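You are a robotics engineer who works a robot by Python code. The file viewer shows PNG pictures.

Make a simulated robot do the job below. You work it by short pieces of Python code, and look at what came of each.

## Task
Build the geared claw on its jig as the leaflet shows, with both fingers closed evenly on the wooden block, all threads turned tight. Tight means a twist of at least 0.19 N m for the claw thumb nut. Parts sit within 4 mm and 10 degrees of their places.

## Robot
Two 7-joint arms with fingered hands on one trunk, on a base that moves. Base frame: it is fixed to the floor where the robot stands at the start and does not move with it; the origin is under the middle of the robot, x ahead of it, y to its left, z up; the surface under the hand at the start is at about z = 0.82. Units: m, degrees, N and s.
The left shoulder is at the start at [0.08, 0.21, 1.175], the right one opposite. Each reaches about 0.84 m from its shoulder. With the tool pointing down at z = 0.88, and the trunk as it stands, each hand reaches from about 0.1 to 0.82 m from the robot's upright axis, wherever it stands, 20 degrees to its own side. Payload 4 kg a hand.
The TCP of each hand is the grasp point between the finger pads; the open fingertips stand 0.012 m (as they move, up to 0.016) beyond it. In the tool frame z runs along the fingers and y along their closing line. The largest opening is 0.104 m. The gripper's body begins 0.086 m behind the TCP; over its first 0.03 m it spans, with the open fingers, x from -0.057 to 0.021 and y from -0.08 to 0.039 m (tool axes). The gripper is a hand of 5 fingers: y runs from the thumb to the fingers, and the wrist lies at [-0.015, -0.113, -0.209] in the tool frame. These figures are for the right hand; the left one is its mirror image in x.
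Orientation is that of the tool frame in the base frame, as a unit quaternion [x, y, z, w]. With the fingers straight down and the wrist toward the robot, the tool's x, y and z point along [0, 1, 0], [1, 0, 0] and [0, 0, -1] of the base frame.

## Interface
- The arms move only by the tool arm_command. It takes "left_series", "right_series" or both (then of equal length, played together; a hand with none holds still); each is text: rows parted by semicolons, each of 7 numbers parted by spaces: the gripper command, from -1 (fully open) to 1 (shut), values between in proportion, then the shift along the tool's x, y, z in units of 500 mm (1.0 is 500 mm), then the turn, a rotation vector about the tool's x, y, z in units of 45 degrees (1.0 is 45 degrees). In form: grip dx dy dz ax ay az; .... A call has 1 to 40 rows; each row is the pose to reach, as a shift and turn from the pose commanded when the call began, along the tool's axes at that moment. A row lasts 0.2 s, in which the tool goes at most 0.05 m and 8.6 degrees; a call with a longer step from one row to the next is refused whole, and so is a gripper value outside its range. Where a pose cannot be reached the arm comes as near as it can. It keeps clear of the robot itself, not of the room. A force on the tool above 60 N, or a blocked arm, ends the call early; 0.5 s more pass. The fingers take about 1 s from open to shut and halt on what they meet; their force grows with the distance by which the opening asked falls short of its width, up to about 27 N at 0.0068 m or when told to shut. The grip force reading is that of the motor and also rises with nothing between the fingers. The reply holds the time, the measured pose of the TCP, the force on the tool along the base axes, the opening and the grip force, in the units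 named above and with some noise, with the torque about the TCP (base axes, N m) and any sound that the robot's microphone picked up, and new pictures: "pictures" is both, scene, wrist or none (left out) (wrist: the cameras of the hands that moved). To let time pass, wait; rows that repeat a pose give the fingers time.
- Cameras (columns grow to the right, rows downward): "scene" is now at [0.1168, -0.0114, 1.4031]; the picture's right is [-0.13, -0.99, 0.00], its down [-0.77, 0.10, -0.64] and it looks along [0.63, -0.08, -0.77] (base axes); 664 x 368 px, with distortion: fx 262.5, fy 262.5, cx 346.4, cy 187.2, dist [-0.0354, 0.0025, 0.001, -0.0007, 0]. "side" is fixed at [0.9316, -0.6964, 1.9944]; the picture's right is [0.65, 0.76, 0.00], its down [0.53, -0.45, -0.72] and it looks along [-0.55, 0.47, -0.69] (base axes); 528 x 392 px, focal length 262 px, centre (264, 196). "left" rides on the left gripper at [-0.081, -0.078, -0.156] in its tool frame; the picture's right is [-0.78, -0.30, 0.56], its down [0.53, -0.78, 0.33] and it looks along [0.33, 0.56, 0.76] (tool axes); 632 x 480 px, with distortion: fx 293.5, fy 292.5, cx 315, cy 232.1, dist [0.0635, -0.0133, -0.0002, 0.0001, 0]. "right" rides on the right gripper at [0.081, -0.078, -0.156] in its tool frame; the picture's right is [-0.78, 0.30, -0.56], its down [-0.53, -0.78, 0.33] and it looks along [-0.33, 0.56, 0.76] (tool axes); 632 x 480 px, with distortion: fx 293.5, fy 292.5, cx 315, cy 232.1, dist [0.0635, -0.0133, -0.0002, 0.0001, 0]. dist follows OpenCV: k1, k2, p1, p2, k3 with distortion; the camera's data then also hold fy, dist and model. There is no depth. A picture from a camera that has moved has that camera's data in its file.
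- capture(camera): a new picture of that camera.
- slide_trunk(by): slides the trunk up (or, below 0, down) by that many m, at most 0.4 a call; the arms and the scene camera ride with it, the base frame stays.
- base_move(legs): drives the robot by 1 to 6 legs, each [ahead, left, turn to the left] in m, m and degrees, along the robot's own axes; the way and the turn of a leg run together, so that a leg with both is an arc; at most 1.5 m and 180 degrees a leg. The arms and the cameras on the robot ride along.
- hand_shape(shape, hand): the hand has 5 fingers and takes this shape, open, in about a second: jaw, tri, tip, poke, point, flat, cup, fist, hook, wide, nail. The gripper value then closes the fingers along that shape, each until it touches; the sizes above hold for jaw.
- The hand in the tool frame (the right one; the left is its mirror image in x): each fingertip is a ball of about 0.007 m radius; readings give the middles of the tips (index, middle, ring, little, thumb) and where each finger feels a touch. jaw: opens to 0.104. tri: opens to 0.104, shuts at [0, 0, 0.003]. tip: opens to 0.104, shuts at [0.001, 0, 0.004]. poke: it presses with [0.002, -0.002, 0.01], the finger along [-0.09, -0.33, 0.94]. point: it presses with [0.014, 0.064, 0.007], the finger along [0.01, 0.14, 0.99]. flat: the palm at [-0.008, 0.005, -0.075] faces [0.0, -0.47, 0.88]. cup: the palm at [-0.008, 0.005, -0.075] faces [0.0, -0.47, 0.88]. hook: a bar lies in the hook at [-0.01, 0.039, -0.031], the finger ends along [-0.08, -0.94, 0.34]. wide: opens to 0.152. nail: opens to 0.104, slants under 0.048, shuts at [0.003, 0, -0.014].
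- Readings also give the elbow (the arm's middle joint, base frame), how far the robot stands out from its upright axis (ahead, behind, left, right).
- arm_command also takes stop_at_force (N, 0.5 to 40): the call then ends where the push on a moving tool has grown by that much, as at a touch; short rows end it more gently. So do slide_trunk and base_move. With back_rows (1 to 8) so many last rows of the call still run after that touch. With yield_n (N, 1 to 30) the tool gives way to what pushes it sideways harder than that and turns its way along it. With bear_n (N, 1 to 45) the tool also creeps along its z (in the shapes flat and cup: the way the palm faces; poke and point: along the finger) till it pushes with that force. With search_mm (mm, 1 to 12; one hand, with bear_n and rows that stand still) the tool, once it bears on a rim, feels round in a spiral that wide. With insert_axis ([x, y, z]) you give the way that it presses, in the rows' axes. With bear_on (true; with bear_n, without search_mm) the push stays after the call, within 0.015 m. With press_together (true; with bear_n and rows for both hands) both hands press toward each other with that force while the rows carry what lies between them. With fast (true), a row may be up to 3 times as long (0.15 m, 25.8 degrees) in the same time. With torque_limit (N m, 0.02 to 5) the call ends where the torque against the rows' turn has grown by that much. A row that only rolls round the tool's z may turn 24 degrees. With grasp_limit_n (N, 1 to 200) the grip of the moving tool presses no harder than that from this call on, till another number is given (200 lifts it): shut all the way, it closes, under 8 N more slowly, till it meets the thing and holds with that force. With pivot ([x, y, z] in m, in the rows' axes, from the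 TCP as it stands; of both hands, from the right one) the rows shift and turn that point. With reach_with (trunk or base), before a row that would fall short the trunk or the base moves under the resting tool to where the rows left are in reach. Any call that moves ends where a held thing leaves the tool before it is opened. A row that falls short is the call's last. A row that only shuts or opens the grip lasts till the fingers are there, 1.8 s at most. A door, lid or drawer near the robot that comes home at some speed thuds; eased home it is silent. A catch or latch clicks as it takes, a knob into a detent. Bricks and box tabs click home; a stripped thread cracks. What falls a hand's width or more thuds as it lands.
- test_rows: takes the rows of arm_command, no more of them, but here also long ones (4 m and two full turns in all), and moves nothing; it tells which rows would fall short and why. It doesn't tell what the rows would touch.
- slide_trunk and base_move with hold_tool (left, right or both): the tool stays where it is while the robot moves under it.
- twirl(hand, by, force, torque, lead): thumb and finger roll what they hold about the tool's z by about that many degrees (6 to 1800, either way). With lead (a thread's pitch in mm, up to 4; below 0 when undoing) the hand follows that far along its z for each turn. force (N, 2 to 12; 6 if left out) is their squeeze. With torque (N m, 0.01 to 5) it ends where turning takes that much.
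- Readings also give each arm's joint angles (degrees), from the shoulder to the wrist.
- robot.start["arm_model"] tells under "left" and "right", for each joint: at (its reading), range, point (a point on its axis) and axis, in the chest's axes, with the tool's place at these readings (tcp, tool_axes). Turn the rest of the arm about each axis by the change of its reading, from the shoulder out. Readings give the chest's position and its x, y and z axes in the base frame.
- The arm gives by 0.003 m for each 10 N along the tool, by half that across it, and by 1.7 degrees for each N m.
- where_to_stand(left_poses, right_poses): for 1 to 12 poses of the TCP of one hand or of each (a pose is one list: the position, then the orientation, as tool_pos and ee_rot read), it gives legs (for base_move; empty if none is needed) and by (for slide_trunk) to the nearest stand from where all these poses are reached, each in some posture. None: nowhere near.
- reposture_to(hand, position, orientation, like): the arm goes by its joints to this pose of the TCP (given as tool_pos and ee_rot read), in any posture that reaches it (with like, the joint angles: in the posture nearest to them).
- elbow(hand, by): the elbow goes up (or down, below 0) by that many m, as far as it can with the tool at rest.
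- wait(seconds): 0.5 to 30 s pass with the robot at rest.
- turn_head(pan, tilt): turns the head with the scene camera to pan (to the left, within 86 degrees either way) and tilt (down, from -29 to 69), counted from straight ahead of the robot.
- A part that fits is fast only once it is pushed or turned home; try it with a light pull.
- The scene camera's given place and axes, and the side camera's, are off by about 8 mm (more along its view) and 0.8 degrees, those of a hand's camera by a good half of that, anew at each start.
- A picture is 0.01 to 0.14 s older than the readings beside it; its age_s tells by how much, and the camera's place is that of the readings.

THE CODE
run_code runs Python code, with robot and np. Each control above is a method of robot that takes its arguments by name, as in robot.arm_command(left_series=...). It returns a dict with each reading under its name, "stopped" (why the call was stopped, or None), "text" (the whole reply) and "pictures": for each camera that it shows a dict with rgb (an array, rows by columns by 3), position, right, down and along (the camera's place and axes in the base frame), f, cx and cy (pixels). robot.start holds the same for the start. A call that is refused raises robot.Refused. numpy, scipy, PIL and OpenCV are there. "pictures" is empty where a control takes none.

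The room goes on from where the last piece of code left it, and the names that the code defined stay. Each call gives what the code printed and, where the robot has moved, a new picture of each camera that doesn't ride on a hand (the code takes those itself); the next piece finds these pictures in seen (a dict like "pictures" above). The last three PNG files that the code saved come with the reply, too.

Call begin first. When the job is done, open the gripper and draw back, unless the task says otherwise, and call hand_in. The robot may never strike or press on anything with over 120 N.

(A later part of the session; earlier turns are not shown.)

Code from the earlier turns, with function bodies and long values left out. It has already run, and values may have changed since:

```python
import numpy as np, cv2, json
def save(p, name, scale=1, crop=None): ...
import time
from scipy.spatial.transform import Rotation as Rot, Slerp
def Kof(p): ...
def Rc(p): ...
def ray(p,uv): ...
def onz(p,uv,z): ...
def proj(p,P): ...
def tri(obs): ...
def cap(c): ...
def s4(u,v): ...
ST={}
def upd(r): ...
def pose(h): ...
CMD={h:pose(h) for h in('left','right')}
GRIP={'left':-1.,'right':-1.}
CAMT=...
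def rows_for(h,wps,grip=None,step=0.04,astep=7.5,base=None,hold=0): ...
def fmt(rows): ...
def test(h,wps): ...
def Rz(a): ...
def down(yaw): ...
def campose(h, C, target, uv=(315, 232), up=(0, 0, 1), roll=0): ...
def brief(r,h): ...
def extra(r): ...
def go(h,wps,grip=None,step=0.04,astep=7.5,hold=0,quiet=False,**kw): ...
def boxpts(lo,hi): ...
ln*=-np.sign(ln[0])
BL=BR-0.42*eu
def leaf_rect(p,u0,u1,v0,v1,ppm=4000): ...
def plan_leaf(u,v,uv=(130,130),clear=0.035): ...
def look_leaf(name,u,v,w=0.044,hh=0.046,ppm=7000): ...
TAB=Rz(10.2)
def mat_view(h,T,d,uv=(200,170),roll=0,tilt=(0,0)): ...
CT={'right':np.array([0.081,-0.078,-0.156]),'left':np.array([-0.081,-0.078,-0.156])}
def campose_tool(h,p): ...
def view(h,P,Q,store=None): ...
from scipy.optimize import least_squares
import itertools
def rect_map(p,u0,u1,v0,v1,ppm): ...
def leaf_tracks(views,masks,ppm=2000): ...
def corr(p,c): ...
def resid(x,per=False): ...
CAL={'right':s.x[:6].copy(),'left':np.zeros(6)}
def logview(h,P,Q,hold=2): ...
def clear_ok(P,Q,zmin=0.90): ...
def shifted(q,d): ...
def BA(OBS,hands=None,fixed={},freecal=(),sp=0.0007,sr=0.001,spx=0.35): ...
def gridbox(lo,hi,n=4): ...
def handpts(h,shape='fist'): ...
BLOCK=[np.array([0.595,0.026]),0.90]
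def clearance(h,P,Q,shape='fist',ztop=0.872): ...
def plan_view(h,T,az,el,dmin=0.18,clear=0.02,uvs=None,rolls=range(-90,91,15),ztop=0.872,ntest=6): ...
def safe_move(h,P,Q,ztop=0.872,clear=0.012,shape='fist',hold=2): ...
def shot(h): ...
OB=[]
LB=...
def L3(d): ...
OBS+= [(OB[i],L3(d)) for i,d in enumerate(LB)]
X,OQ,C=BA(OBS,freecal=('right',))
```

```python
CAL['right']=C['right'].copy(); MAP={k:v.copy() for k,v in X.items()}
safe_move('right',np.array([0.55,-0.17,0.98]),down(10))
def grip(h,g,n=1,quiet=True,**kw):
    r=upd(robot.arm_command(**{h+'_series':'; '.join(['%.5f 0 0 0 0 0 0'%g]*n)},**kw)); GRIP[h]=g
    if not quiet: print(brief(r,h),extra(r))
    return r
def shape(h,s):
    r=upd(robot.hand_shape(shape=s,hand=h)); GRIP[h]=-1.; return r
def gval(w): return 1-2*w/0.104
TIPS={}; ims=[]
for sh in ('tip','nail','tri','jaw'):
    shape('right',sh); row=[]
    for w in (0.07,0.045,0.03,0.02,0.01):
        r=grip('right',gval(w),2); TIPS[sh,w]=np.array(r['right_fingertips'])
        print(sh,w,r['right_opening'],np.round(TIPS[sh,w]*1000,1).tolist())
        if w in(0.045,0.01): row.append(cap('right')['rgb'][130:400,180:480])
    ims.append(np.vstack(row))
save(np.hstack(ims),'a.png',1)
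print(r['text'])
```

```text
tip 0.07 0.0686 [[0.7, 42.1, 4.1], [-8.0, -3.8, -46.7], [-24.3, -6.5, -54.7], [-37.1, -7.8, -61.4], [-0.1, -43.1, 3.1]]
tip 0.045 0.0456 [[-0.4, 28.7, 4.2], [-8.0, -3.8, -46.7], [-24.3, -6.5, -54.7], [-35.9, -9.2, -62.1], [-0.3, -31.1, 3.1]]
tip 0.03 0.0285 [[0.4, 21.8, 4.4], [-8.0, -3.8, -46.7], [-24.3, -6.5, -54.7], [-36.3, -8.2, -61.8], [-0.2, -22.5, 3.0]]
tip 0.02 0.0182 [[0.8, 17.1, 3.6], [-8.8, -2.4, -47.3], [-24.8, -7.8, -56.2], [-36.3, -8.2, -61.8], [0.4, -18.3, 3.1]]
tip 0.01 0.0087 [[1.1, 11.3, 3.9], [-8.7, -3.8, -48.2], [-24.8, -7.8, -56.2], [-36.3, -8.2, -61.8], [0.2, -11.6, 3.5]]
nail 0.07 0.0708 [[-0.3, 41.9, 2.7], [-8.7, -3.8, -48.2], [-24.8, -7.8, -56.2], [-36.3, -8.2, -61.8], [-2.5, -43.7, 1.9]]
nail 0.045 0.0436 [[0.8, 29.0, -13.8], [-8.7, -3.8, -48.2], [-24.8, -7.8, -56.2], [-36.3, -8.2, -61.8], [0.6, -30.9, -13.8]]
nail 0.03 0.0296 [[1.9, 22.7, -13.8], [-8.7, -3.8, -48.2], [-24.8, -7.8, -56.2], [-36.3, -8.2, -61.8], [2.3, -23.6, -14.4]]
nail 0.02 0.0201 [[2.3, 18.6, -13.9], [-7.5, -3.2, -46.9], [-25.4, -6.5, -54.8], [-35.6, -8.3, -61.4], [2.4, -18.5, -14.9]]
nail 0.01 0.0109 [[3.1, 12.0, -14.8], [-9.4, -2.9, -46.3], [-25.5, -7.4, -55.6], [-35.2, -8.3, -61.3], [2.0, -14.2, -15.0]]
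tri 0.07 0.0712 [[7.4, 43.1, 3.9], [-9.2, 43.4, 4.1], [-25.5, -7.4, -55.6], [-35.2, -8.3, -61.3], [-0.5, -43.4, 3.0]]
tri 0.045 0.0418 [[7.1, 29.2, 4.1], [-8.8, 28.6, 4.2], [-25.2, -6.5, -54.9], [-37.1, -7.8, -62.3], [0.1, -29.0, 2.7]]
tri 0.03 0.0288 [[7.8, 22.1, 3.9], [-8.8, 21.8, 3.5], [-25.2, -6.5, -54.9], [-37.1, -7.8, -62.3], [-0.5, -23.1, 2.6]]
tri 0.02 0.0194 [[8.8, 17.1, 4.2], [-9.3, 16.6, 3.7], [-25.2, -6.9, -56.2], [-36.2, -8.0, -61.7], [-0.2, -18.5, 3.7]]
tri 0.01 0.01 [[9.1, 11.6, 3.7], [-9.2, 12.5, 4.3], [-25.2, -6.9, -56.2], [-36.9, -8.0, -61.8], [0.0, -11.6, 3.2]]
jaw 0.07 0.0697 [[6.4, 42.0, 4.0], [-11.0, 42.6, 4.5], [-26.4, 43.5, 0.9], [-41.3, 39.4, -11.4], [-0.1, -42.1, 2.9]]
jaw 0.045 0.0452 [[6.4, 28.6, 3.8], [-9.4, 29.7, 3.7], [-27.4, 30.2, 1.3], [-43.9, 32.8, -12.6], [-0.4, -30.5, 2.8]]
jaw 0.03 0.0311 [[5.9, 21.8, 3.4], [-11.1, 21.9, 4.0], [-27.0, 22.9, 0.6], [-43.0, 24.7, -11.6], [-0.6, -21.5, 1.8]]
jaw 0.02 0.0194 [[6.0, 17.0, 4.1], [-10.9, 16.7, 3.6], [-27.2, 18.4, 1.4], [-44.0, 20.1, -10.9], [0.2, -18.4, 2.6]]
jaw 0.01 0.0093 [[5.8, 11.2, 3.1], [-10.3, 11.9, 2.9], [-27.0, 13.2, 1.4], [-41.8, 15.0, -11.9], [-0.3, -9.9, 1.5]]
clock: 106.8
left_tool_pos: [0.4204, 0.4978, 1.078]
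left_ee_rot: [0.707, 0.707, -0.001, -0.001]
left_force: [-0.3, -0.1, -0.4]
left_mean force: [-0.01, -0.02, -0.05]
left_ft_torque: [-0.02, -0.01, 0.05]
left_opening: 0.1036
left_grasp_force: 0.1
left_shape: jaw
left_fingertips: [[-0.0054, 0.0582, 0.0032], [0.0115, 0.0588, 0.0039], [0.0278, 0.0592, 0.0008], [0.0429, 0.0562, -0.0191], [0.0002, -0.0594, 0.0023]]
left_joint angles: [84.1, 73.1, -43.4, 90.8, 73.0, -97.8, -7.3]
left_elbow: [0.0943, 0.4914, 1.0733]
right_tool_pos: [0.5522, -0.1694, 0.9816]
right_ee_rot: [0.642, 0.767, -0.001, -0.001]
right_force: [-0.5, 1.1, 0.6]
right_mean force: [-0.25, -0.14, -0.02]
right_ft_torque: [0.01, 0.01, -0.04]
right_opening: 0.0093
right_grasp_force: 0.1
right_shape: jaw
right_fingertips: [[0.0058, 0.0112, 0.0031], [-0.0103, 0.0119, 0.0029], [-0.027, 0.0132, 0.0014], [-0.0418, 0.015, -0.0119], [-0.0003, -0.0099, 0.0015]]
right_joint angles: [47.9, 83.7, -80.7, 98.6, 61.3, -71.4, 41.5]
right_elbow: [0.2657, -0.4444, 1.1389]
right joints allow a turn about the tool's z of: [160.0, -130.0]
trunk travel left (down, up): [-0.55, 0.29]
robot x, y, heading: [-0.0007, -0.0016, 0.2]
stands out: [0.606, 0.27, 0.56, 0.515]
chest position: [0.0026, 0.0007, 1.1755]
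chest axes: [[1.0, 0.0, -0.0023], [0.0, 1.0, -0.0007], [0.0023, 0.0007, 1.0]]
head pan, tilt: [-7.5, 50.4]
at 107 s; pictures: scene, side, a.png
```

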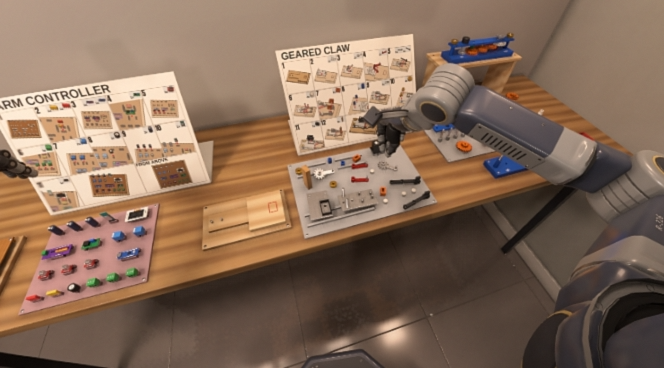

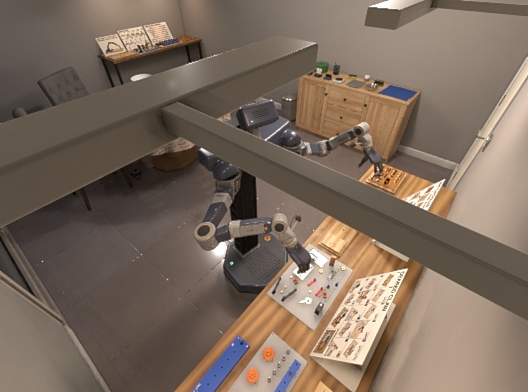

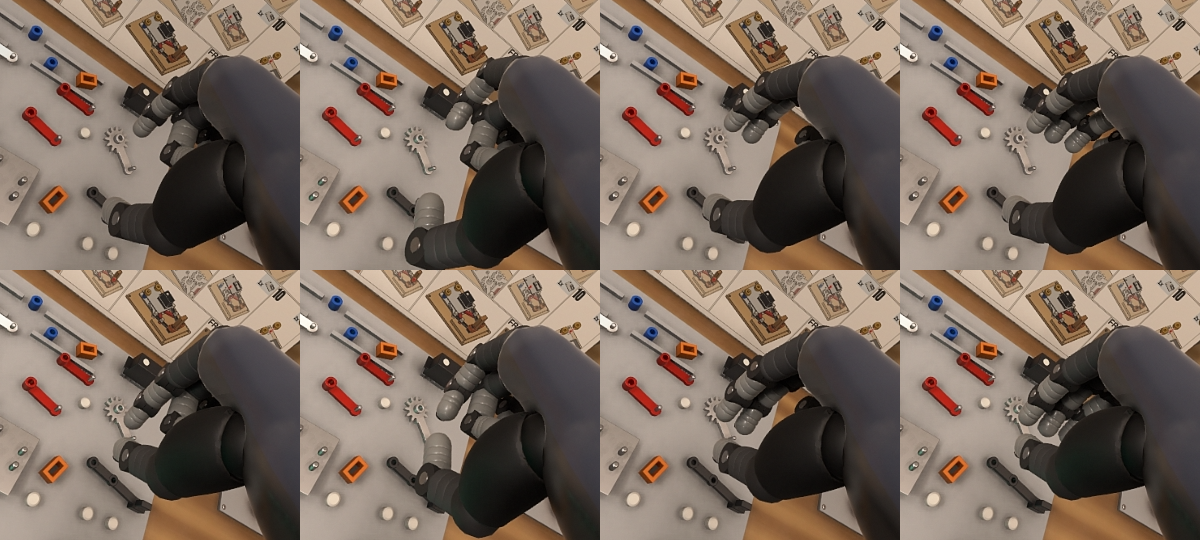

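```python
def hand_mask(h,kind='fist'):
    m=np.ones((480,632),np.uint8)
    if kind=='fist': poly=[(560,550),(590,455),(660,440),(790,360),(860,360),(1000,450),(1264,620),(1264,960),(1000,960),(835,700),(630,690),(600,620)]
    else: poly=[(520,780),(540,600),(600,420),(660,380),(790,360),(860,360),(1000,450),(1264,620),(1264,960),(1000,960),(835,740),(620,830),(530,840)]
    poly=np.array(poly)//2
    if h=='left': poly[:,0]=630-poly[:,0]
    cv2.fillPoly(m,[poly],0); return m
def gray(p):
    if '_g' not in p:
        g=np.log(p['rgb'].astype(np.float32)+12); p['_g']=cv2.GaussianBlur(g,(0,0),0.6)
    return p['_g']
KF=[]
def add_kf(q,h,kind='fist',names=None):
    q=dict(q); q['mask']=hand_mask(h,kind); q['names']=names; KF.append(q)
for q,(p,d) in zip(OQ,OBS): add_kf(q,'right',names=None)
# extra mat corners
for nm,ob in dict(mcFR=[(0,(875,665)),(1,(1057,193))],mcFL=[(4,(362,322)),(6,(1066,372)),(10,(788,964))],mcNR=[(1,(598,986)),(2,(967,1119)),(13,(277,1111))],jcFL=[(7,(384,271)),(10,(632,163)),(11,(795,568))],jcNL=[(7,(5,807)),(11,(573,96))]).items():
    Xn,e=tri([(OQ[j],(np.array(v)+.5)/3-.5) for j,v in ob]); print(nm,Xn*1000,e); MAP[nm]=Xn
MATZ=0.8255
for nm,(j,v) in dict(jNR2=(6,(620,998))).items(): pass
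STATIC=['mFL','mFR','mNL','mNR','jFL','jFR','jNL','jNR','pl0','pl1','pl3','rr0','rr1','rr2','rr3','pe0','jp0','jp1','rA0','rA1','rA3','rB0','rB3','mcFR','mcFL','mcNR','jcFL','jcNL']
LOOSE=[k for k in MAP if k not in STATIC and k not in('pe1','pe2','pe3','rA2','post0','post1')]
def match_lm(q,Xw,H=8,S=9,kfs=None,nk=2,maxang=50):
    uv=proj(q,Xw); Qc=(Xw-q['position'])@Rc(q)
    if Qc[2]<0.03 or np.hypot(Qc[0],Qc[1])/Qc[2]>1.45: return None
    u,v=np.round(uv).astype(int); Hh,Ww=q['rgb'].shape[:2]
    if not(H+2<=u<Ww-H-2 and H+2<=v<Hh-H-2): return None
    d0=q['position']-Xw; dist=np.linalg.norm(d0); d0/=dist
    c=[]
    for k in (kfs or KF):
        d=k['position']-Xw; dk=np.linalg.norm(d); ang=np.degrees(np.arccos(np.clip(d@d0/dk,-1,1)))
        if ang>maxang: continue
        Qk=(Xw-k['position'])@Rc(k)
        if Qk[2]<0.03 or np.hypot(Qk[0],Qk[1])/Qk[2]>1.45: continue
        a,b=proj(k,Xw)
        if 8<a<623 and 8<b<471 and k['mask'][int(b),int(a)]: c.append((ang+25*abs(np.log(dk/dist)),id(k),k))
    c.sort(key=lambda t:t[0])
    gx,gy=np.meshgrid(np.arange(u-H,u+H+1),np.arange(v-H,v+H+1))
    W=onz(q,np.c_[gx.ravel(),gy.ravel()],Xw[2]); best=None
    x0,y0=max(0,u-H-S),max(0,v-H-S); win=gray(q)[y0:v+H+S+1,x0:u+H+S+1]
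    for _,_,k in c[:nk]:
        m=proj(k,W).astype(np.float32).reshape(2*H+1,2*H+1,2)
        tp=cv2.remap(gray(k),m[...,0],m[...,1],cv2.INTER_CUBIC,borderMode=cv2.BORDER_REPLICATE)
        cc=cv2.matchTemplate(win,tp,cv2.TM_CCOEFF_NORMED); _,mx,_,(a,b)=cv2.minMaxLoc(cc)
        if not(0<a<cc.shape[1]-1 and 0<b<cc.shape[0]-1): continue
        z=cc[b-1:b+2,a-1:a+2].astype(float)
        g=np.array([z[1,2]-z[1,0],z[2,1]-z[0,1]])/2; Hs=np.array([[z[1,2]-2*z[1,1]+z[1,0],(z[2,2]+z[0,0]-z[0,2]-z[2,0])/4],[0,z[2,1]-2*z[1,1]+z[0,1]]]); Hs[1,0]=Hs[0,1]
        if np.linalg.eigvalsh(Hs).max()>-0.004: continue
        dd=-np.linalg.solve(Hs,g)
        if abs(dd).max()>1.2: continue
        if best is None or mx>best[1]: best=(uv+np.array([x0+a+H-u,y0+b+H-v])+dd,mx)
    return best
def loc(p,h=None,names=None,S=9,thr=0.78,sp=0.001,sr=0.0012,verbose=False,mask=None):
    h=h or p['hand']; gray(p)
    q=corr(p,CAL[h]); names=names or (STATIC+LOOSE)
    ms={}
    for n in names:
        m=match_lm(q,MAP[n],S=S)
        if m is not None and m[1]>thr and (mask is None or mask[int(np.clip(m[0][1],0,479)),int(np.clip(m[0][0],0,631))]): ms[n]=m[0]
    ks=list(ms); d=np.zeros(6); er=[]
    for it in range(2):
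        if not ks: break
        Xs=np.array([MAP[k] for k in ks]); U=np.array([ms[k] for k in ks]); w=np.array([0.3 if k in STATIC else 0.5 for k in ks])[:,None]
        f=lambda d:np.r_[((proj(shifted(q,d),Xs)-U)/w).ravel(),d[:3]/sp,d[3:]/sr]
        d=least_squares(f,d,loss='soft_l1' if it==0 else 'cauchy',f_scale=2.0,x_scale=1e-3).x
        er=np.linalg.norm(proj(shifted(q,d),Xs)-U,axis=1)
        if it==0: ks=[k for k,e in zip(ks,er) if e<max(1.5,2.5*np.median(er))]
    q=shifted(q,d); q['ms']={k:ms[k] for k in ks}; q['d']=d; q['hand']=h
    q['info']='n=%d med=%.2f d=%s %s'%(len(ks),np.median(er) if len(ks) else -1,np.round(d[:3]*1000,1),np.round(np.degrees(d[3:]),2))
    if verbose: print(h,q['info'],{k:round(float(e),1) for k,e in zip(ks,er)} if verbose>1 else '')
    return q
def vtool(q):
    # tool pose from a localised camera
    h=q['hand']; c=CAL[h]; M=Rc(q)@Rot.from_rotvec(c[3:]).as_matrix().T
    pos=np.array(q['position'])-M@c[:3]
    Q=Rot.from_matrix(M@CAMT[h][1].T); return pos-Q.apply(CT[h]),Q
t0=time.time(); q=loc(shot('right'),verbose=2); print(time.time()-t0, vtool(q)[0], pose('right')[0])
shape('left','fist')
LV=[]
for T,az,el in [((0.525,0.2,0.835),100,45),((0.525,0.2,0.835),150,60),((0.525,0.2,0.835),190,40),((0.525,0.2,0.835),190,85),((0.525,0.2,0.835),60,55),((0.56,0.05,0.835),130,45)]:
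    a=plan_view('left',T,az,el,dmin=0.24,uvs=[(190,220)],clear=0.03)
    print(T,az,el,a and a[:4])
    if a: LV.append(a)
```

```text
mcFR [ 749.2864 -276.9246  824.5289] [array([0.2, 0.1]), array([-0.2, -0.1])]
mcFL [686.1576  87.2929 824.8373] [array([-0.2,  0. ]), array([ 0.2, -0. ]), array([-0.1, -0.1])]
mcNR [ 493.3531 -321.0938  825.696 ] [array([ 0.3, -0.1]), array([-1. , -0.3]), array([1.5, 1.3])]
jcFL [556.9157 308.4962 829.3021] [array([-0.4, -0.6]), array([-0.3,  0.9]), array([ 0.2, -0.3])]
jcNL [429.7919 286.4127 830.257 ] [array([-0.2,  0.2]), array([0. , 0.2])]
right n=37 med=0.34 d=[-0.1 -0.3 -0.2] [ 0.01  0.02 -0.04] {'mNR': 0.4, 'mcNR': 0.8, 'bk2': 0.7, 'bp2': 0.2, 'bp3': 0.7, 'bph0': 0.0, 'bph1': 0.1, 'capA': 0.3, 'capB': 0.9, 'capC': 0.3, 'capD': 0.5, 'cr0': 0.7, 'cr1': 1.4, 'f1a': 1.1, 'f1b': 0.9, 'f2b': 0.5, 'g1h': 0.3, 'l1h': 0.9, 'l2h': 0.1, 'l2p': 1.1, 'nut1': 0.3, 'nut2': 0.3, 'pA0': 0.2, 'pA1': 0.2, 'pB0': 0.2, 'pB1': 0.3, 'pB2': 0.1, 'pB3': 0.1, 'sp1': 0.5, 'sp2': 0.5, 'sv_a': 0.2, 'sv_d': 0.4, 'sv_dot': 0.5, 'tp1': 1.1, 'tph0': 0.1, 'tph1': 0.2, 'tph2': 0.3}
2.4952034950256348 [ 0.5522 -0.1702  0.982 ] [ 0.5522 -0.1694  0.9816]
(0.525, 0.2, 0.835) 100 45 (np.float64(0.24), (440, 220), 75, array([0.5819, 0.2134, 0.9258]))
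(0.525, 0.2, 0.835) 150 60 (np.float64(0.24), (440, 220), 45, array([0.5553, 0.2766, 0.9048]))
(0.525, 0.2, 0.835) 190 40 (np.float64(0.24), (440, 220), 75, array([0.5039, 0.2556, 0.9252]))
(0.525, 0.2, 0.835) 190 85 (np.float64(0.25), (440, 220), 45, array([0.5279, 0.2834, 0.9133]))
(0.525, 0.2, 0.835) 60 55 (np.float64(0.24), (440, 220), 60, array([0.5885, 0.1651, 0.9151]))
(0.56, 0.05, 0.835) 130 45 (np.float64(0.25), (440, 220), 60, array([0.601 , 0.1138, 0.9207]))
at 108 s; pictures: scene, side
```

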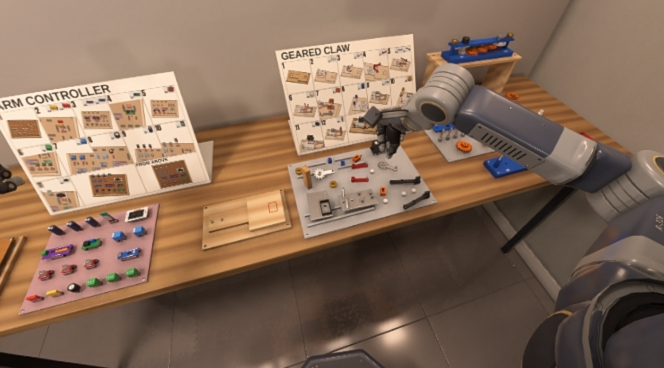

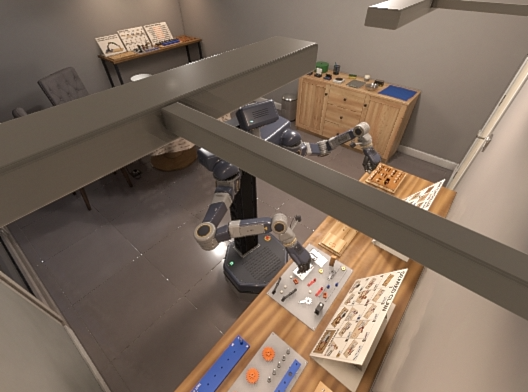

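```python
print(tri([(OQ[10],(np.array((790,345))+.5)/3-.5),(OQ[11],(np.array((862,805))+.5)/3-.5)]))
_cl=clearance
def clearance(h,P,Q,shape='fist',ztop=0.872):
    W=P+Q.apply(handpts(h,shape)); k=W[:,1]>0.28
    c=_cl(h,P,Q,shape,ztop)
    if k.any(): c=min(c,((W[k]-BL)@ln).min()-0.04)
    return c
LS=[]
for i in (3,1,2,0,4,5):
    a=LV[i]; safe_move('left',a[3],a[4]); LS.append(shot('left'))
LQ=[loc(p,S=14,sp=0.004,sr=0.008,verbose=2) for p in LS]
save(np.vstack([np.hstack([p['rgb'] for p in LS[:2]]),np.hstack([p['rgb'] for p in LS[2:4]]),np.hstack([p['rgb'] for p in LS[4:]])]),'a.png')
```

```text
(array([0.6477, 0.3068, 0.823 ]), [array([-0.1,  0. ]), array([ 0.1, -0. ])])
left n=10 med=0.29 d=[ 2.2 -1.1 -1.8] [-0.12  0.51  0.03] {'jFR': 0.4, 'pl0': 1.4, 'pl3': 0.6, 'rr0': 0.1, 'rr1': 0.1, 'rr2': 0.3, 'rr3': 0.1, 'pe0': 0.1, 'jp0': 0.3, 'jp1': 1.2}
left n=13 med=0.43 d=[ 3.5 -2.8 -1.7] [ 0.01  0.89 -0.08] {'mFL': 0.4, 'jFL': 0.5, 'pl3': 0.5, 'rr0': 0.1, 'rr1': 0.2, 'rr2': 0.1, 'rr3': 0.4, 'mcFL': 0.4, 'jcFL': 0.7, 'jcNL': 0.5, 'nut2': 0.7, 'tp0': 0.5, 'tph0': 0.3}
left n=15 med=0.28 d=[ 4.7 -1.7 -1.4] [-0.24  0.78  0.13] {'mFL': 0.2, 'jFL': 0.5, 'pl0': 1.1, 'pl1': 0.6, 'pl3': 0.4, 'rr0': 0.1, 'rr1': 0.2, 'rr2': 0.2, 'rr3': 0.1, 'pe0': 1.5, 'jp0': 0.3, 'jp1': 0.4, 'mcFL': 0.1, 'jcFL': 0.4, 'nut2': 0.2}
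left n=21 med=0.82 d=[ 1.  -3.3 -3.5] [0.41 0.33 0.12] {'mFL': 0.0, 'mNL': 0.4, 'pl3': 0.4, 'rr0': 0.2, 'rr1': 0.2, 'rr2': 0.4, 'rr3': 0.0, 'pe0': 0.2, 'rA0': 2.0, 'rA3': 2.0, 'jcFL': 2.3, 'bp3': 2.2, 'cr2': 1.9, 'cr3': 3.2, 'f1a': 1.6, 'f2a': 0.4, 'f2b': 0.2, 'tp0': 2.2, 'tp2': 0.9, 'tp3': 1.6, 'tph0': 0.8}
left n=12 med=0.29 d=[-2.4  1.2 -3.2] [0.27 0.02 0.2 ] {'mFL': 0.3, 'mNL': 1.1, 'rr0': 0.2, 'rr1': 0.2, 'rr2': 0.2, 'rr3': 0.0, 'rA0': 1.0, 'rA3': 0.6, 'rB0': 0.4, 'rB3': 0.0, 'mcFL': 0.3, 'cr3': 1.2}
left n=23 med=0.73 d=[ 2.3 -3.6 -0.8] [0.25 0.74 0.12] {'mFL': 0.2, 'rr0': 0.4, 'rr1': 0.2, 'rr2': 0.2, 'rr3': 0.1, 'rA3': 3.0, 'rB0': 1.3, 'rB3': 1.1, 'mcFL': 0.5, 'bp0': 1.7, 'bph0': 0.7, 'capB': 0.5, 'cr1': 0.3, 'cr2': 3.0, 'f1b': 2.1, 'gp0': 4.3, 'nut2': 0.6, 'pA3': 3.3, 'pB1': 1.5, 'tp0': 0.5, 'tp3': 0.3, 'tph0': 1.0, 'tph2': 0.9}
at 123 s; pictures: scene, side, a.png
```

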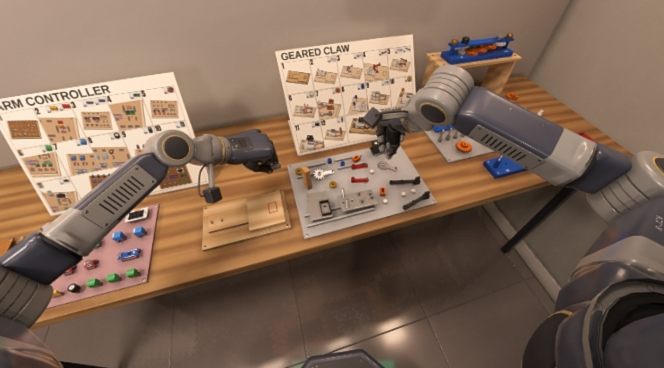

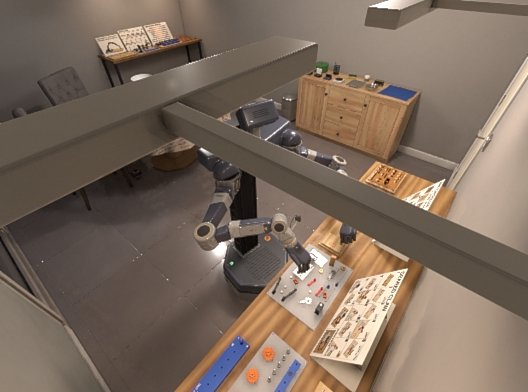

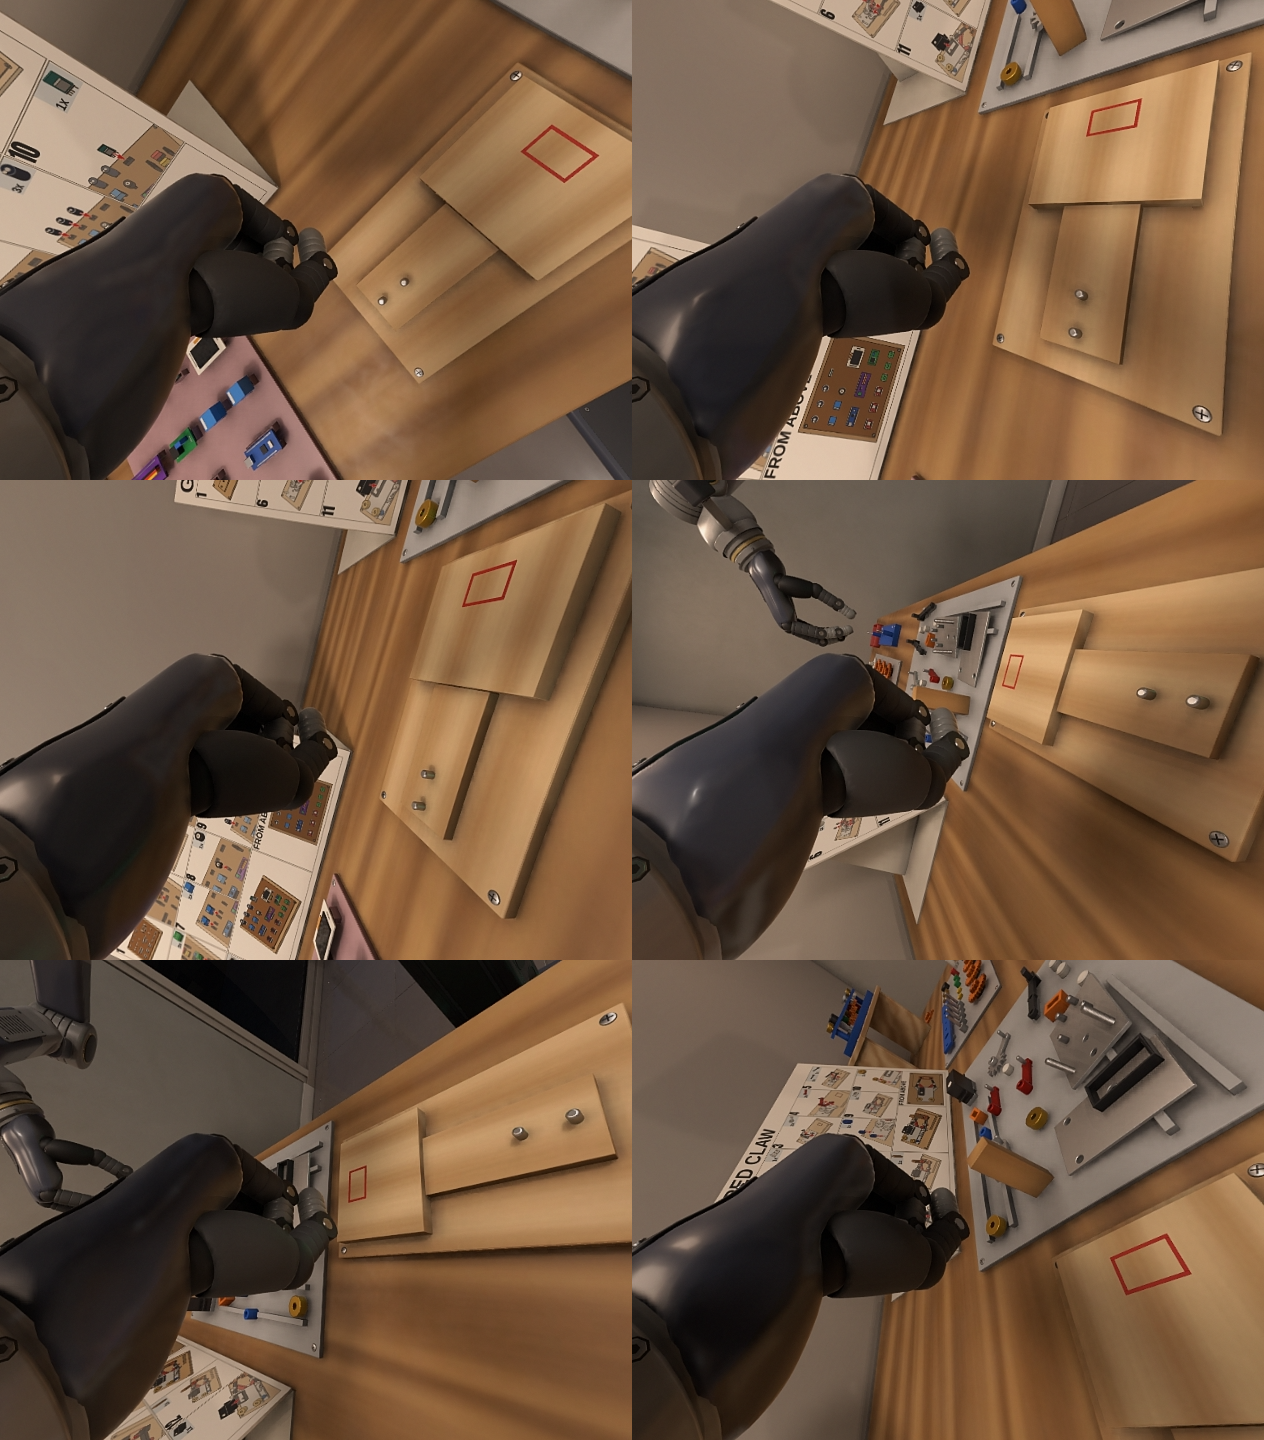

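```python
print(ST['left_elbow'],ST['left_joint angles'])
_gray=gray
CH={'mode':'rgb'}
def gray(p):
    g=_gray(p)
    if CH['mode']=='rgb': return g
    if '_c' not in p: p['_c']=np.ascontiguousarray(cv2.GaussianBlur(g[...,0]-g[...,2],(0,0),0.5))
    return p['_c']
_match=match_lm
CHROMA=['jFL','jFR','jNL','jNR']
def match_lm(q,Xw,**kw):
    if any(Xw is MAP[n] for n in CHROMA):
        CH['mode']='c'
        try: return _match(q,Xw,**dict(kw,H=10,maxang=65))
        finally: CH['mode']='rgb'
    return _match(q,Xw,**kw)
GOOD=['mFL','mFR','mNL','mNR','jFL','jFR','jNL','jNR','pl0','pl1','pl3','rr0','rr1','rr2','rr3','pe0','jp0','jp1','rB0','rB3','mcFR','mcFL','mcNR','jcFL','jcNL','tph0','tph1','tph2','bph0','bph1','tp0','tp3']
LQ=[loc(p,names=GOOD,S=14,sp=0.004,sr=0.008,verbose=2) for p in LS]
OBS2=OBS+[(p,q['ms']) for p,q in zip(LS,LQ)]
X,OQ2,C=BA(OBS2,hands=['right']*len(OBS)+['left']*len(LS),freecal=('right','left'))
for h in C: print(h,C[h][:3]*1000,np.degrees(C[h][3:]))
for k in STATIC:
    if k in X: print(k,np.round(X[k]*1000,1),np.round((X[k]-MAP[k])*1000,1))
```

```text
[0.2531, 0.4292, 1.0633] [47.6, 68.6, -83.7, 81.2, 97.1, -42.4, -60.0]
left n=11 med=0.33 d=[ 1.9 -1.2 -1.9] [-0.11  0.43  0.07] {'jFR': 0.4, 'jNL': 0.3, 'pl0': 1.4, 'pl3': 0.6, 'rr0': 0.1, 'rr1': 0.1, 'rr2': 0.3, 'rr3': 0.2, 'pe0': 0.0, 'jp0': 0.5, 'jp1': 1.1}
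left n=14 med=0.40 d=[ 3.3 -3.1 -1.6] [ 0.07  0.86 -0.05] {'mFL': 0.3, 'jFL': 0.4, 'jNL': 0.4, 'jNR': 0.6, 'pl3': 0.6, 'rr0': 0.1, 'rr1': 0.2, 'rr2': 0.1, 'rr3': 0.3, 'mcFL': 0.3, 'jcFL': 0.7, 'jcNL': 0.5, 'tph0': 0.5, 'tp0': 0.7}
left n=15 med=0.31 d=[ 4.5 -1.7 -1.3] [-0.23  0.77  0.14] {'mFL': 0.2, 'jFL': 0.2, 'jNL': 0.4, 'pl0': 1.0, 'pl1': 0.6, 'pl3': 0.3, 'rr0': 0.1, 'rr1': 0.2, 'rr2': 0.1, 'rr3': 0.1, 'pe0': 1.5, 'jp0': 0.4, 'jp1': 0.5, 'mcFL': 0.1, 'jcFL': 0.3}
left n=11 med=0.31 d=[ 0.9 -4.  -2.6] [0.65 0.25 0.07] {'mFL': 0.1, 'mNL': 0.3, 'jFL': 0.2, 'pl3': 0.3, 'rr0': 0.3, 'rr1': 0.1, 'rr2': 0.3, 'rr3': 0.1, 'pe0': 1.2, 'jcFL': 0.9, 'tph0': 0.8}
left n=10 med=0.15 d=[-3.4  0.6 -3.3] [ 0.35 -0.12  0.31] {'mFL': 0.2, 'mNL': 1.0, 'jNL': 0.1, 'rr0': 0.1, 'rr1': 0.1, 'rr2': 0.2, 'rr3': 0.1, 'rB0': 0.1, 'rB3': 0.3, 'mcFL': 0.4}
left n=11 med=0.27 d=[ 2.2 -3.4 -0.7] [0.16 0.77 0.23] {'mFL': 0.1, 'rr0': 0.4, 'rr1': 0.3, 'rr2': 0.2, 'rr3': 0.2, 'rB3': 0.6, 'mcFL': 0.2, 'tph2': 0.5, 'bph0': 0.2, 'tp0': 0.8, 'tp3': 0.9}
0 [ 0.2 -0.3 -0.2] [-0.03 -0.   -0.04] med 0.22 {}
1 [0.5 0.  0.8] [ 0.    0.   -0.01] med 0.45 {'pA0': 1.0, 'capB': 2.9, 'f2t3': 1.2}
2 [ 0.1 -0.  -0.6] [0.03 0.01 0.06] med 0.35 {'pA0': 2.9}
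3 [ 0.3 -0.1 -0.3] [ 0.02 -0.01 -0.02] med 0.35 {}
4 [-0.2  0.3 -0.7] [-0.   -0.01 -0.01] med 0.34 {'bk1': 1.1, 'bk2': 1.5}
5 [-0.3  0.6 -0.6] [-0.03  0.01 -0.04] med 0.28 {}
6 [ 0.1 -0.6 -0.7] [0.01 0.   0.01] med 0.34 {'rA0': 1.2}
7 [-0.7  0.2  1.3] [ 0.01  0.01 -0.04] med 0.2 {}
8 [ 0.3 -0.5  0.3] [ 0.   -0.02  0.02] med 0.34 {'mNR': 1.0}
9 [-0.6  0.2  0.5] [0.01 0.01 0.06] med 0.38 {'g1h': 1.4}
10 [ 0.3 -0.1  0.9] [-0.02  0.01 -0.02] med 0.3 {'pe0': 1.2}
11 [-0.5  0.1 -0.4] [-0.02 -0.01  0.05] med 0.23 {}
12 [-0.2  0.9 -0.2] [-0.03 -0.14  0.03] med 0.25 {'tp1': 1.2, 'pA1': 1.6}
13 [ 0.3 -0.1  0.9] [ 0.06 -0.02  0.03] med 0.39 {'f2a': 1.1, 'pA2': 1.8, 'bp2': 1.2, 'f2t3': 1.1, 'f1t3': 2.1}
14 [-1.   0.2 -0.1] [-0.03  0.02 -0.  ] med 0.27 {'pB3': 1.6, 'sv_d': 2.6}
15 [-0.2 -0.6 -0.3] [ 0.05  0.05 -0.05] med 0.24 {'l1h': 1.2}
16 [-0.2  0.7  1.1] [ 0.02  0.01 -0.02] med 0.16 {'pl0': 1.1}
17 [ 0.  -0.4  0.1] [ 0.    0.01 -0.03] med 0.26 {}
18 [ 0.2 -0.5 -0.2] [-0.02 -0.   -0.02] med 0.2 {'pe0': 1.5}
19 [ 1.2 -0.3 -0.8] [ 0.01 -0.02 -0.02] med 0.28 {}
20 [-0.2  1.  -0.3] [ 0.03 -0.    0.01] med 0.17 {}
21 [ 0.4 -0.3  0.5] [-0.04  0.    0.11] med 0.16 {}
right [ 0.0709 -3.1217 -4.7344] [ 0.2483  0.2809 -0.1265]
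left [ 0.6243 -2.2799  3.3763] [-0.3228  0.6833 -0.0423]
mFL [680.1  78.6 825.9] [-0.4  0.2  0.3]
mFR [ 740.6 -270.6  826.3] [0.1 0.1 0. ]
mNL [438.9  36.5 825.3] [-0.2 -0.  -0.1]
mNR [ 499.5 -312.2  826.5] [ 0.  -0.1 -0.2]
jFL [550.8 300.9 830.2] [-0.5  0.2 -0.1]
jFR [584.8 103.8 830. ] [-0.4  0.   0.2]
jNL [436.4 281.2 830. ] [-0.4 -0.  -0.1]
jNR [469.8  83.4 829.4] [-0.5 -0.4 -0.8]
pl0 [562.9 192.5 841.5] [-0.5 -0.1 -0.2]
pl1 [578.6 104.7 841.8] [-0.3 -0.1  0. ]
pl3 [461.1 174.9 841.4] [-0.3 -0.1 -0.2]
rr0 [537.1 134.2 842. ] [-0.3  0.  -0. ]
rr1 [541.1 112.5 842.1] [-0.2  0.  -0.1]
rr2 [509.3 106.9 841.9] [-0.2 -0.  -0.1]
rr3 [505.6 128.5 841.9] [-0.2 -0.  -0.2]
pe0 [518.7 284.9 837.3] [-0.5 -0.1 -0.1]
jp0 [497.  271.2 845.4] [-0.5  0.1 -0. ]
jp1 [501.3 247.9 844.9] [-0.4  0.3 -0.1]
rA0 [465.4  35.7 833.6] [-0.2  0.1 -0.1]
rA1 [ 495.5 -143.3  832.9] [-0.1  0.  -0.2]
rA3 [459.4  34.6 834.4] [-0.2  0.1 -0.1]
rB0 [496.2  41.1 831.5] [-0.3  0.1 -0.4]
rB3 [490.2  40.1 832.4] [-0.3  0.2 -0.8]
mcFL [685.1  87.5 825.7] [-1.   0.2  0.8]
jcFL [556.5 308.7 828.6] [-0.4  0.2 -0.7]
at 123 s; pictures: none, as the robot has not moved
```

```python
CAL.update(C); MAP.update({k:v.copy() for k,v in X.items()})
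KF.clear()
for j,q in enumerate(OQ2): add_kf(q,'right' if j<len(OBS) else 'left')
JA=np.degrees(np.arctan2(*((MAP['jFR']+MAP['jNR']-MAP['jFL']-MAP['jNL'])[1::-1]))); print(JA)
JR=Rz(JA); JYAW=JA+90
mid=(MAP['jFR']+MAP['jNR']+MAP['jFL']+MAP['jNL'])/4
JO=MAP['jp0'].copy(); JO[2]=0.8417
JO-= JR.apply([0,1,0])*JR.inv().apply(JO-mid)[1]
def toJ(P): return JR.inv().apply(np.array(P)-JO)*1000
def J(x,y,z): return JO+JR.apply(np.array([x,y,z],float)/1000)
for k in MAP:
    if k[0]=='j' or k[:2] in('pl','pe','rr'): print(k,np.round(toJ(MAP[k]),1))
# base plate frame
def frame3(o,px,py):
    x=px/np.linalg.norm(px); z=np.cross(x,py); z/=np.linalg.norm(z); return np.array(o),Rot.from_matrix(np.array([x,np.cross(z,x),z]).T)
bo,bR=frame3(MAP['bph0'],MAP['bp1']+MAP['bp2']-MAP['bp0']-MAP['bp3'],MAP['bp0']+MAP['bp1']-MAP['bp2']-MAP['bp3'])
print(bR.as_euler('ZYX',degrees=True))
for k in ['bp0','bp1','bp2','bp3','bph0','bph1','post0','post1','gp0','gp1','lp0','lp1']: print(k,np.round(bR.inv().apply(MAP[k]-bo)*1000,1))
to,tR=frame3((MAP['tph0']+MAP['tph1'])/2,MAP['tp2']+MAP['tp3']-MAP['tp0']-MAP['tp1'],MAP['tp1']+MAP['tp2']-MAP['tp0']-MAP['tp3'])
print(tR.as_euler('ZYX',degrees=True))
for k in ['tp0','tp1','tp2','tp3','tph0','tph1','tph2','cr0','cr1','cr2','cr3']: print(k,np.round(tR.inv().apply(MAP[k]-to)*1000,1))
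a=LV[0]; safe_move('left',a[3]+np.array([-0.03,0.08,0.03]),a[4])
grip('right',gval(0.094),2)
far=bo+bR.apply([0.036,0.030,0]); print(far)
Qp=down(8.5)
Pp=far-Qp.apply([-0.0025,0.047-0.006,0]); Pp[2]=0.885
go('right',[(Pp,Qp)],hold=2)
q=loc(shot('right'),verbose=1); print(vtool(q)[0]-Pp); save(q,'a.png',2)
```

```text
-80.32059678541172
jFL [-20.2  58.  -11.5]
jFR [179.9  58.4 -11.7]
jNL [-20.  -58.  -11.7]
jNR [180.6 -58.4 -12.3]
jp0 [ 0.  -0.   3.7]
jp1 [23.7  0.3  3.2]
pe0 [-9.8 23.7 -4.4]
pe1 [87.8 24.5 -4.2]
pe2 [ 87.8 -23.9  -4. ]
pe3 [-10.1 -23.9  -7. ]
pl0 [88.7 51.7 -0.2]
pl1 [177.9  52.4   0.1]
pl3 [ 88.9 -51.6  -0.3]
rr0 [141.9  16.4   0.3]
rr1 [163.9  16.8   0.4]
rr2 [164.1 -15.5   0.2]
rr3 [142.1 -15.5   0.2]
jcFL [-26.9  65.  -13.1]
jcNL [-26.2 -63.7 -11.4]
[-83.081   -0.4585 -11.848 ]
bp0 [-9.5 29.8 -0.2]
bp1 [88.1 29.8 -0.5]
bp2 [ 88.1 -29.3  -0.2]
bp3 [ -9.7 -29.3  -0.5]
bph0 [0. 0. 0.]
bph1 [24.   0.1  0. ]
post0 [ 5.9 22.  29.6]
post1 [  6.  -21.8  28.8]
gp0 [48.  15.  10.3]
gp1 [ 48.1 -15.    9.9]
lp0 [78.1  7.6 10.7]
lp1 [77.9 -8.5 10.6]
[-174.6739   -6.2481    0.158 ]
tp0 [-13.7 -28.   -0.7]
tp1 [-13.6  28.5  -0.4]
tp2 [78.4 28.4 -0.7]
tp3 [ 78.6 -27.9  -0.4]
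tph0 [ -0.1 -22.1  -0.1]
tph1 [ 0.1 22.1  0.1]
tph2 [42.1 15.1 -0.3]
cr0 [29.4  2.1  9.4]
cr1 [29.2 27.8  9.5]
cr2 [73.9 27.   9.3]
cr3 [74.8  2.4  9.9]
[ 0.5528 -0.0964  0.8304]
right t=127.4 stop=None pos=[ 0.5118 -0.0979  0.8862] F=[-0.3, 0.6, -1.1] T=[-0.05, -0.03, 0.02] open=0.0935 gf=0.0 err [-0.   2.1  1.2] 0.2 ["right joints allow a turn about the tool's z of: [130.0, -200.0]"]
right n=23 med=0.79 d=[ 0.7  1.1 -0.4] [-0.03  0.09  0.01] 
[0.0016 0.0024 0.0003]
at 127 s; pictures: scene, side, a.png
```

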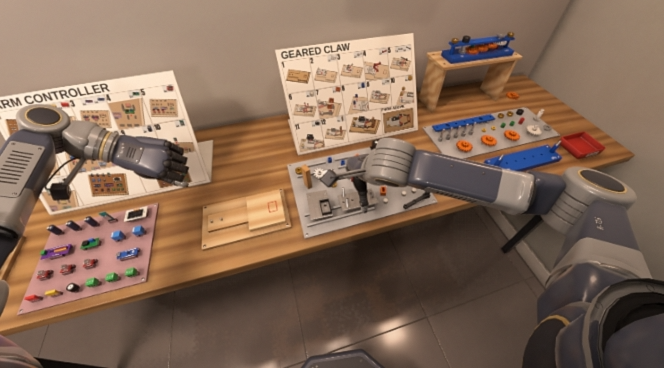

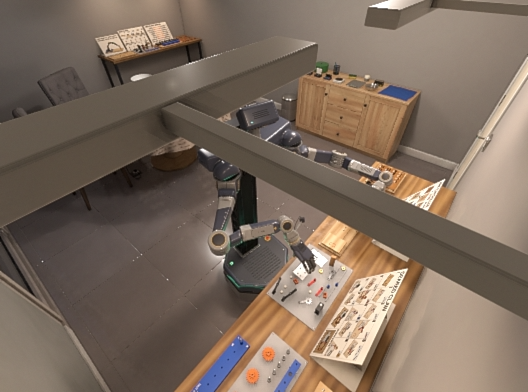

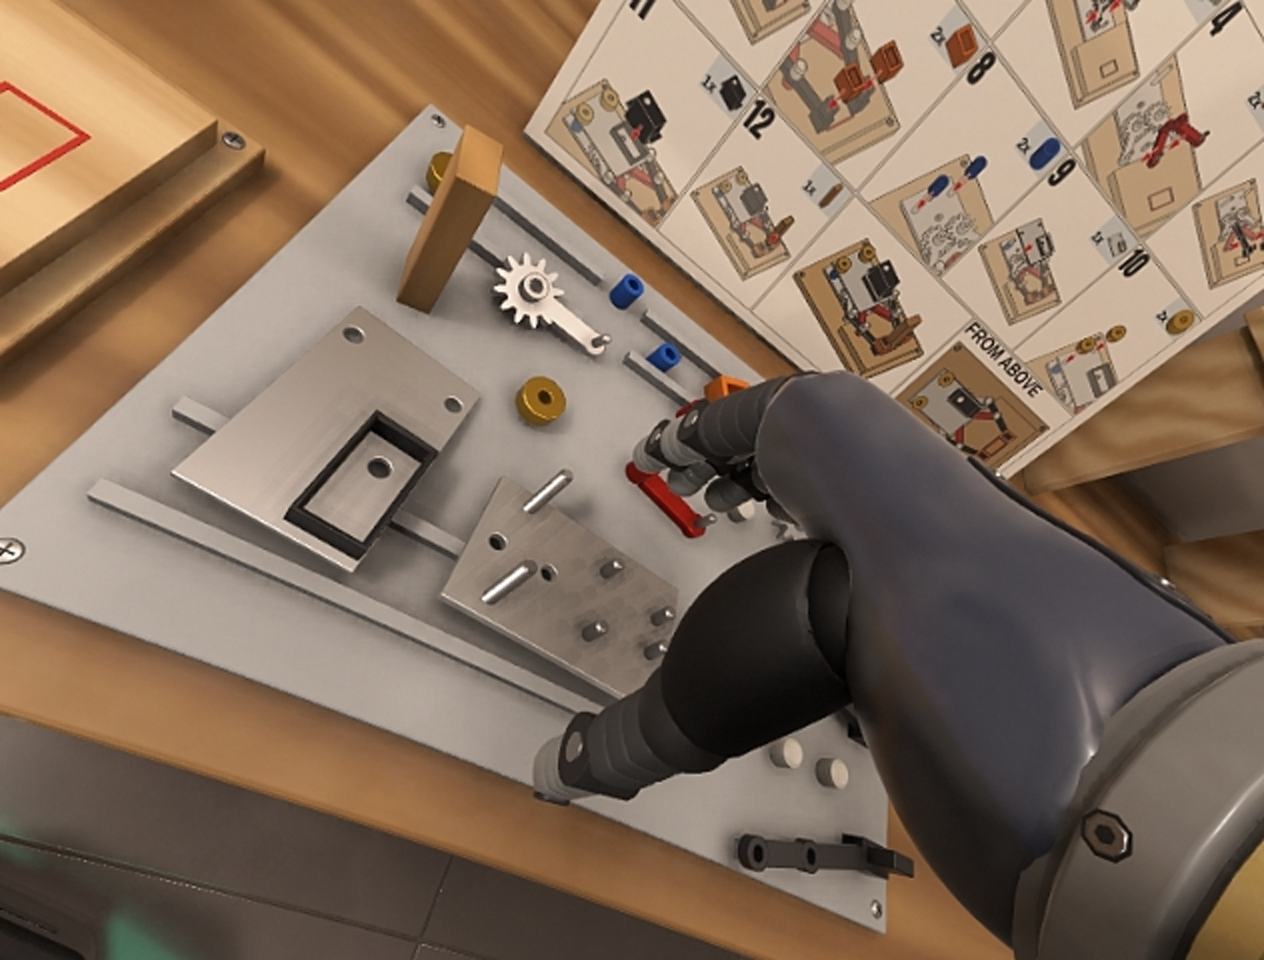

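```python
def vsync(h,verbose=1,names=None):
    q=loc(shot(h),names=names,verbose=verbose); Pv,Qv=vtool(q); CMD[h]=(Pv,Qv); return q
def mv(h,d,**kw):
    P,Q=CMD[h]; return go(h,[(P+np.array(d,float),Q)],**kw)
def touches(r,h): return [l for l in r['text'].split('\n') if 'touch' in l]
q=vsync('right')
go('right',[(np.array([Pp[0],Pp[1],0.846]),Qp)],hold=2,step=0.02)
q=vsync('right'); print(CMD['right'][0])
r=go('right',[(np.array([Pp[0],Pp[1],0.830]),Qp)],step=0.001,stop_at_force=2.5)
print(r['text'])
q=vsync('right'); print(CMD['right'][0]); save(q,'a.png',3,(150,150,450,450))
```

```text
right n=23 med=0.79 d=[ 0.7  1.1 -0.4] [-0.03  0.09  0.  ] 
right t=128.3 stop=None pos=[ 0.5112 -0.1021  0.8477] F=[-0.2, -0.4, -0.1] T=[0.01, 0.02, 0.04] open=0.0935 gf=0.1 err [-0.6 -2.1  1.7] 0.2 ["right joints allow a turn about the tool's z of: [130.0, -200.0]"]
right n=25 med=0.48 d=[0.9 0.2 0.2] [-0.02  0.03 -0.24] 
[ 0.5116 -0.1015  0.8465]
right t=131.5 stop=stopped in row 13 (right hand): the force on the tool changed by as much as was asked; the commanded pose now lies on the row's line, as far along as the tool got pos=[ 0.5094 -0.1014  0.8369] F=[-1.1, -0.3, 1.6] T=[0.02, -0.06, -0.03] open=0.0934 gf=0.0 err [-2.4 -1.4  6.9] 0.4 ["right joints allow a turn about the tool's z of: [130.0, -200.0]", "stopped in row 13 (right hand): the force on the tool changed by as much as was asked; the commanded pose now lies on the row's line, as far along as the tool got"]
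clock: 131.5
left_tool_pos: [0.5522, 0.2923, 0.9537]
left_ee_rot: [0.94, -0.207, 0.23, 0.147]
left_force: [0.1, -0.7, 0.4]
left_ft_torque: [-0.05, -0.01, 0.01]
left_opening: 0.0
left_grasp_force: 0.1
left_shape: fist
left_fingertips: [[-0.0052, -0.0053, -0.0581], [0.0101, -0.0076, -0.0586], [0.0247, -0.009, -0.0637], [0.0375, -0.0105, -0.0666], [-0.0191, 0.0178, -0.0192]]
left_joint angles: [53.2, 75.0, -71.4, 51.1, 121.9, -95.8, -125.7]
left_elbow: [0.2376, 0.4517, 1.0906]
right_tool_pos: [0.5094, -0.1014, 0.8369]
right_ee_rot: [0.653, 0.757, 0.002, 0.003]
right_force: [-1.1, -0.3, 1.6]
right_ft_torque: [0.02, -0.06, -0.03]
right_opening: 0.0934
right_grasp_force: 0.0
right_shape: jaw
right_fingertips: [[0.0051, 0.0532, 0.0038], [-0.0106, 0.0542, 0.0036], [-0.0268, 0.0554, -0.0004], [-0.0433, 0.0543, -0.0178], [0.0003, -0.055, 0.003]]
right_touch: [-, [-0.0082, 0.0563, 0.0113], -, -, -]
right_joint angles: [41.3, 67.3, -99.4, 101.4, 32.9, -65.8, 62.7]
right_elbow: [0.2736, -0.4086, 1.0599]
right joints allow a turn about the tool's z of: [130.0, -200.0]
trunk travel left (down, up): [-0.548, 0.292]
robot x, y, heading: [-0.0007, -0.0016, 0.2]
stands out: [0.587, 0.27, 0.522, 0.474]
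chest position: [0.0031, 0.0012, 1.1728]
chest axes: [[1.0, 0.0, -0.0027], [0.0, 1.0, -0.0006], [0.0027, 0.0006, 1.0]]
head pan, tilt: [-7.5, 50.4]
stopped in row 13 (right hand): the force on the tool changed by as much as was asked; the commanded pose now lies on the row's line, as far along as the tool got
right n=22 med=0.57 d=[ 0.6  0.1 -1.2] [ 0.03  0.08 -0.1 ] 
[ 0.5108 -0.101   0.837 ]
at 131 s; pictures: scene, side, a.png
```

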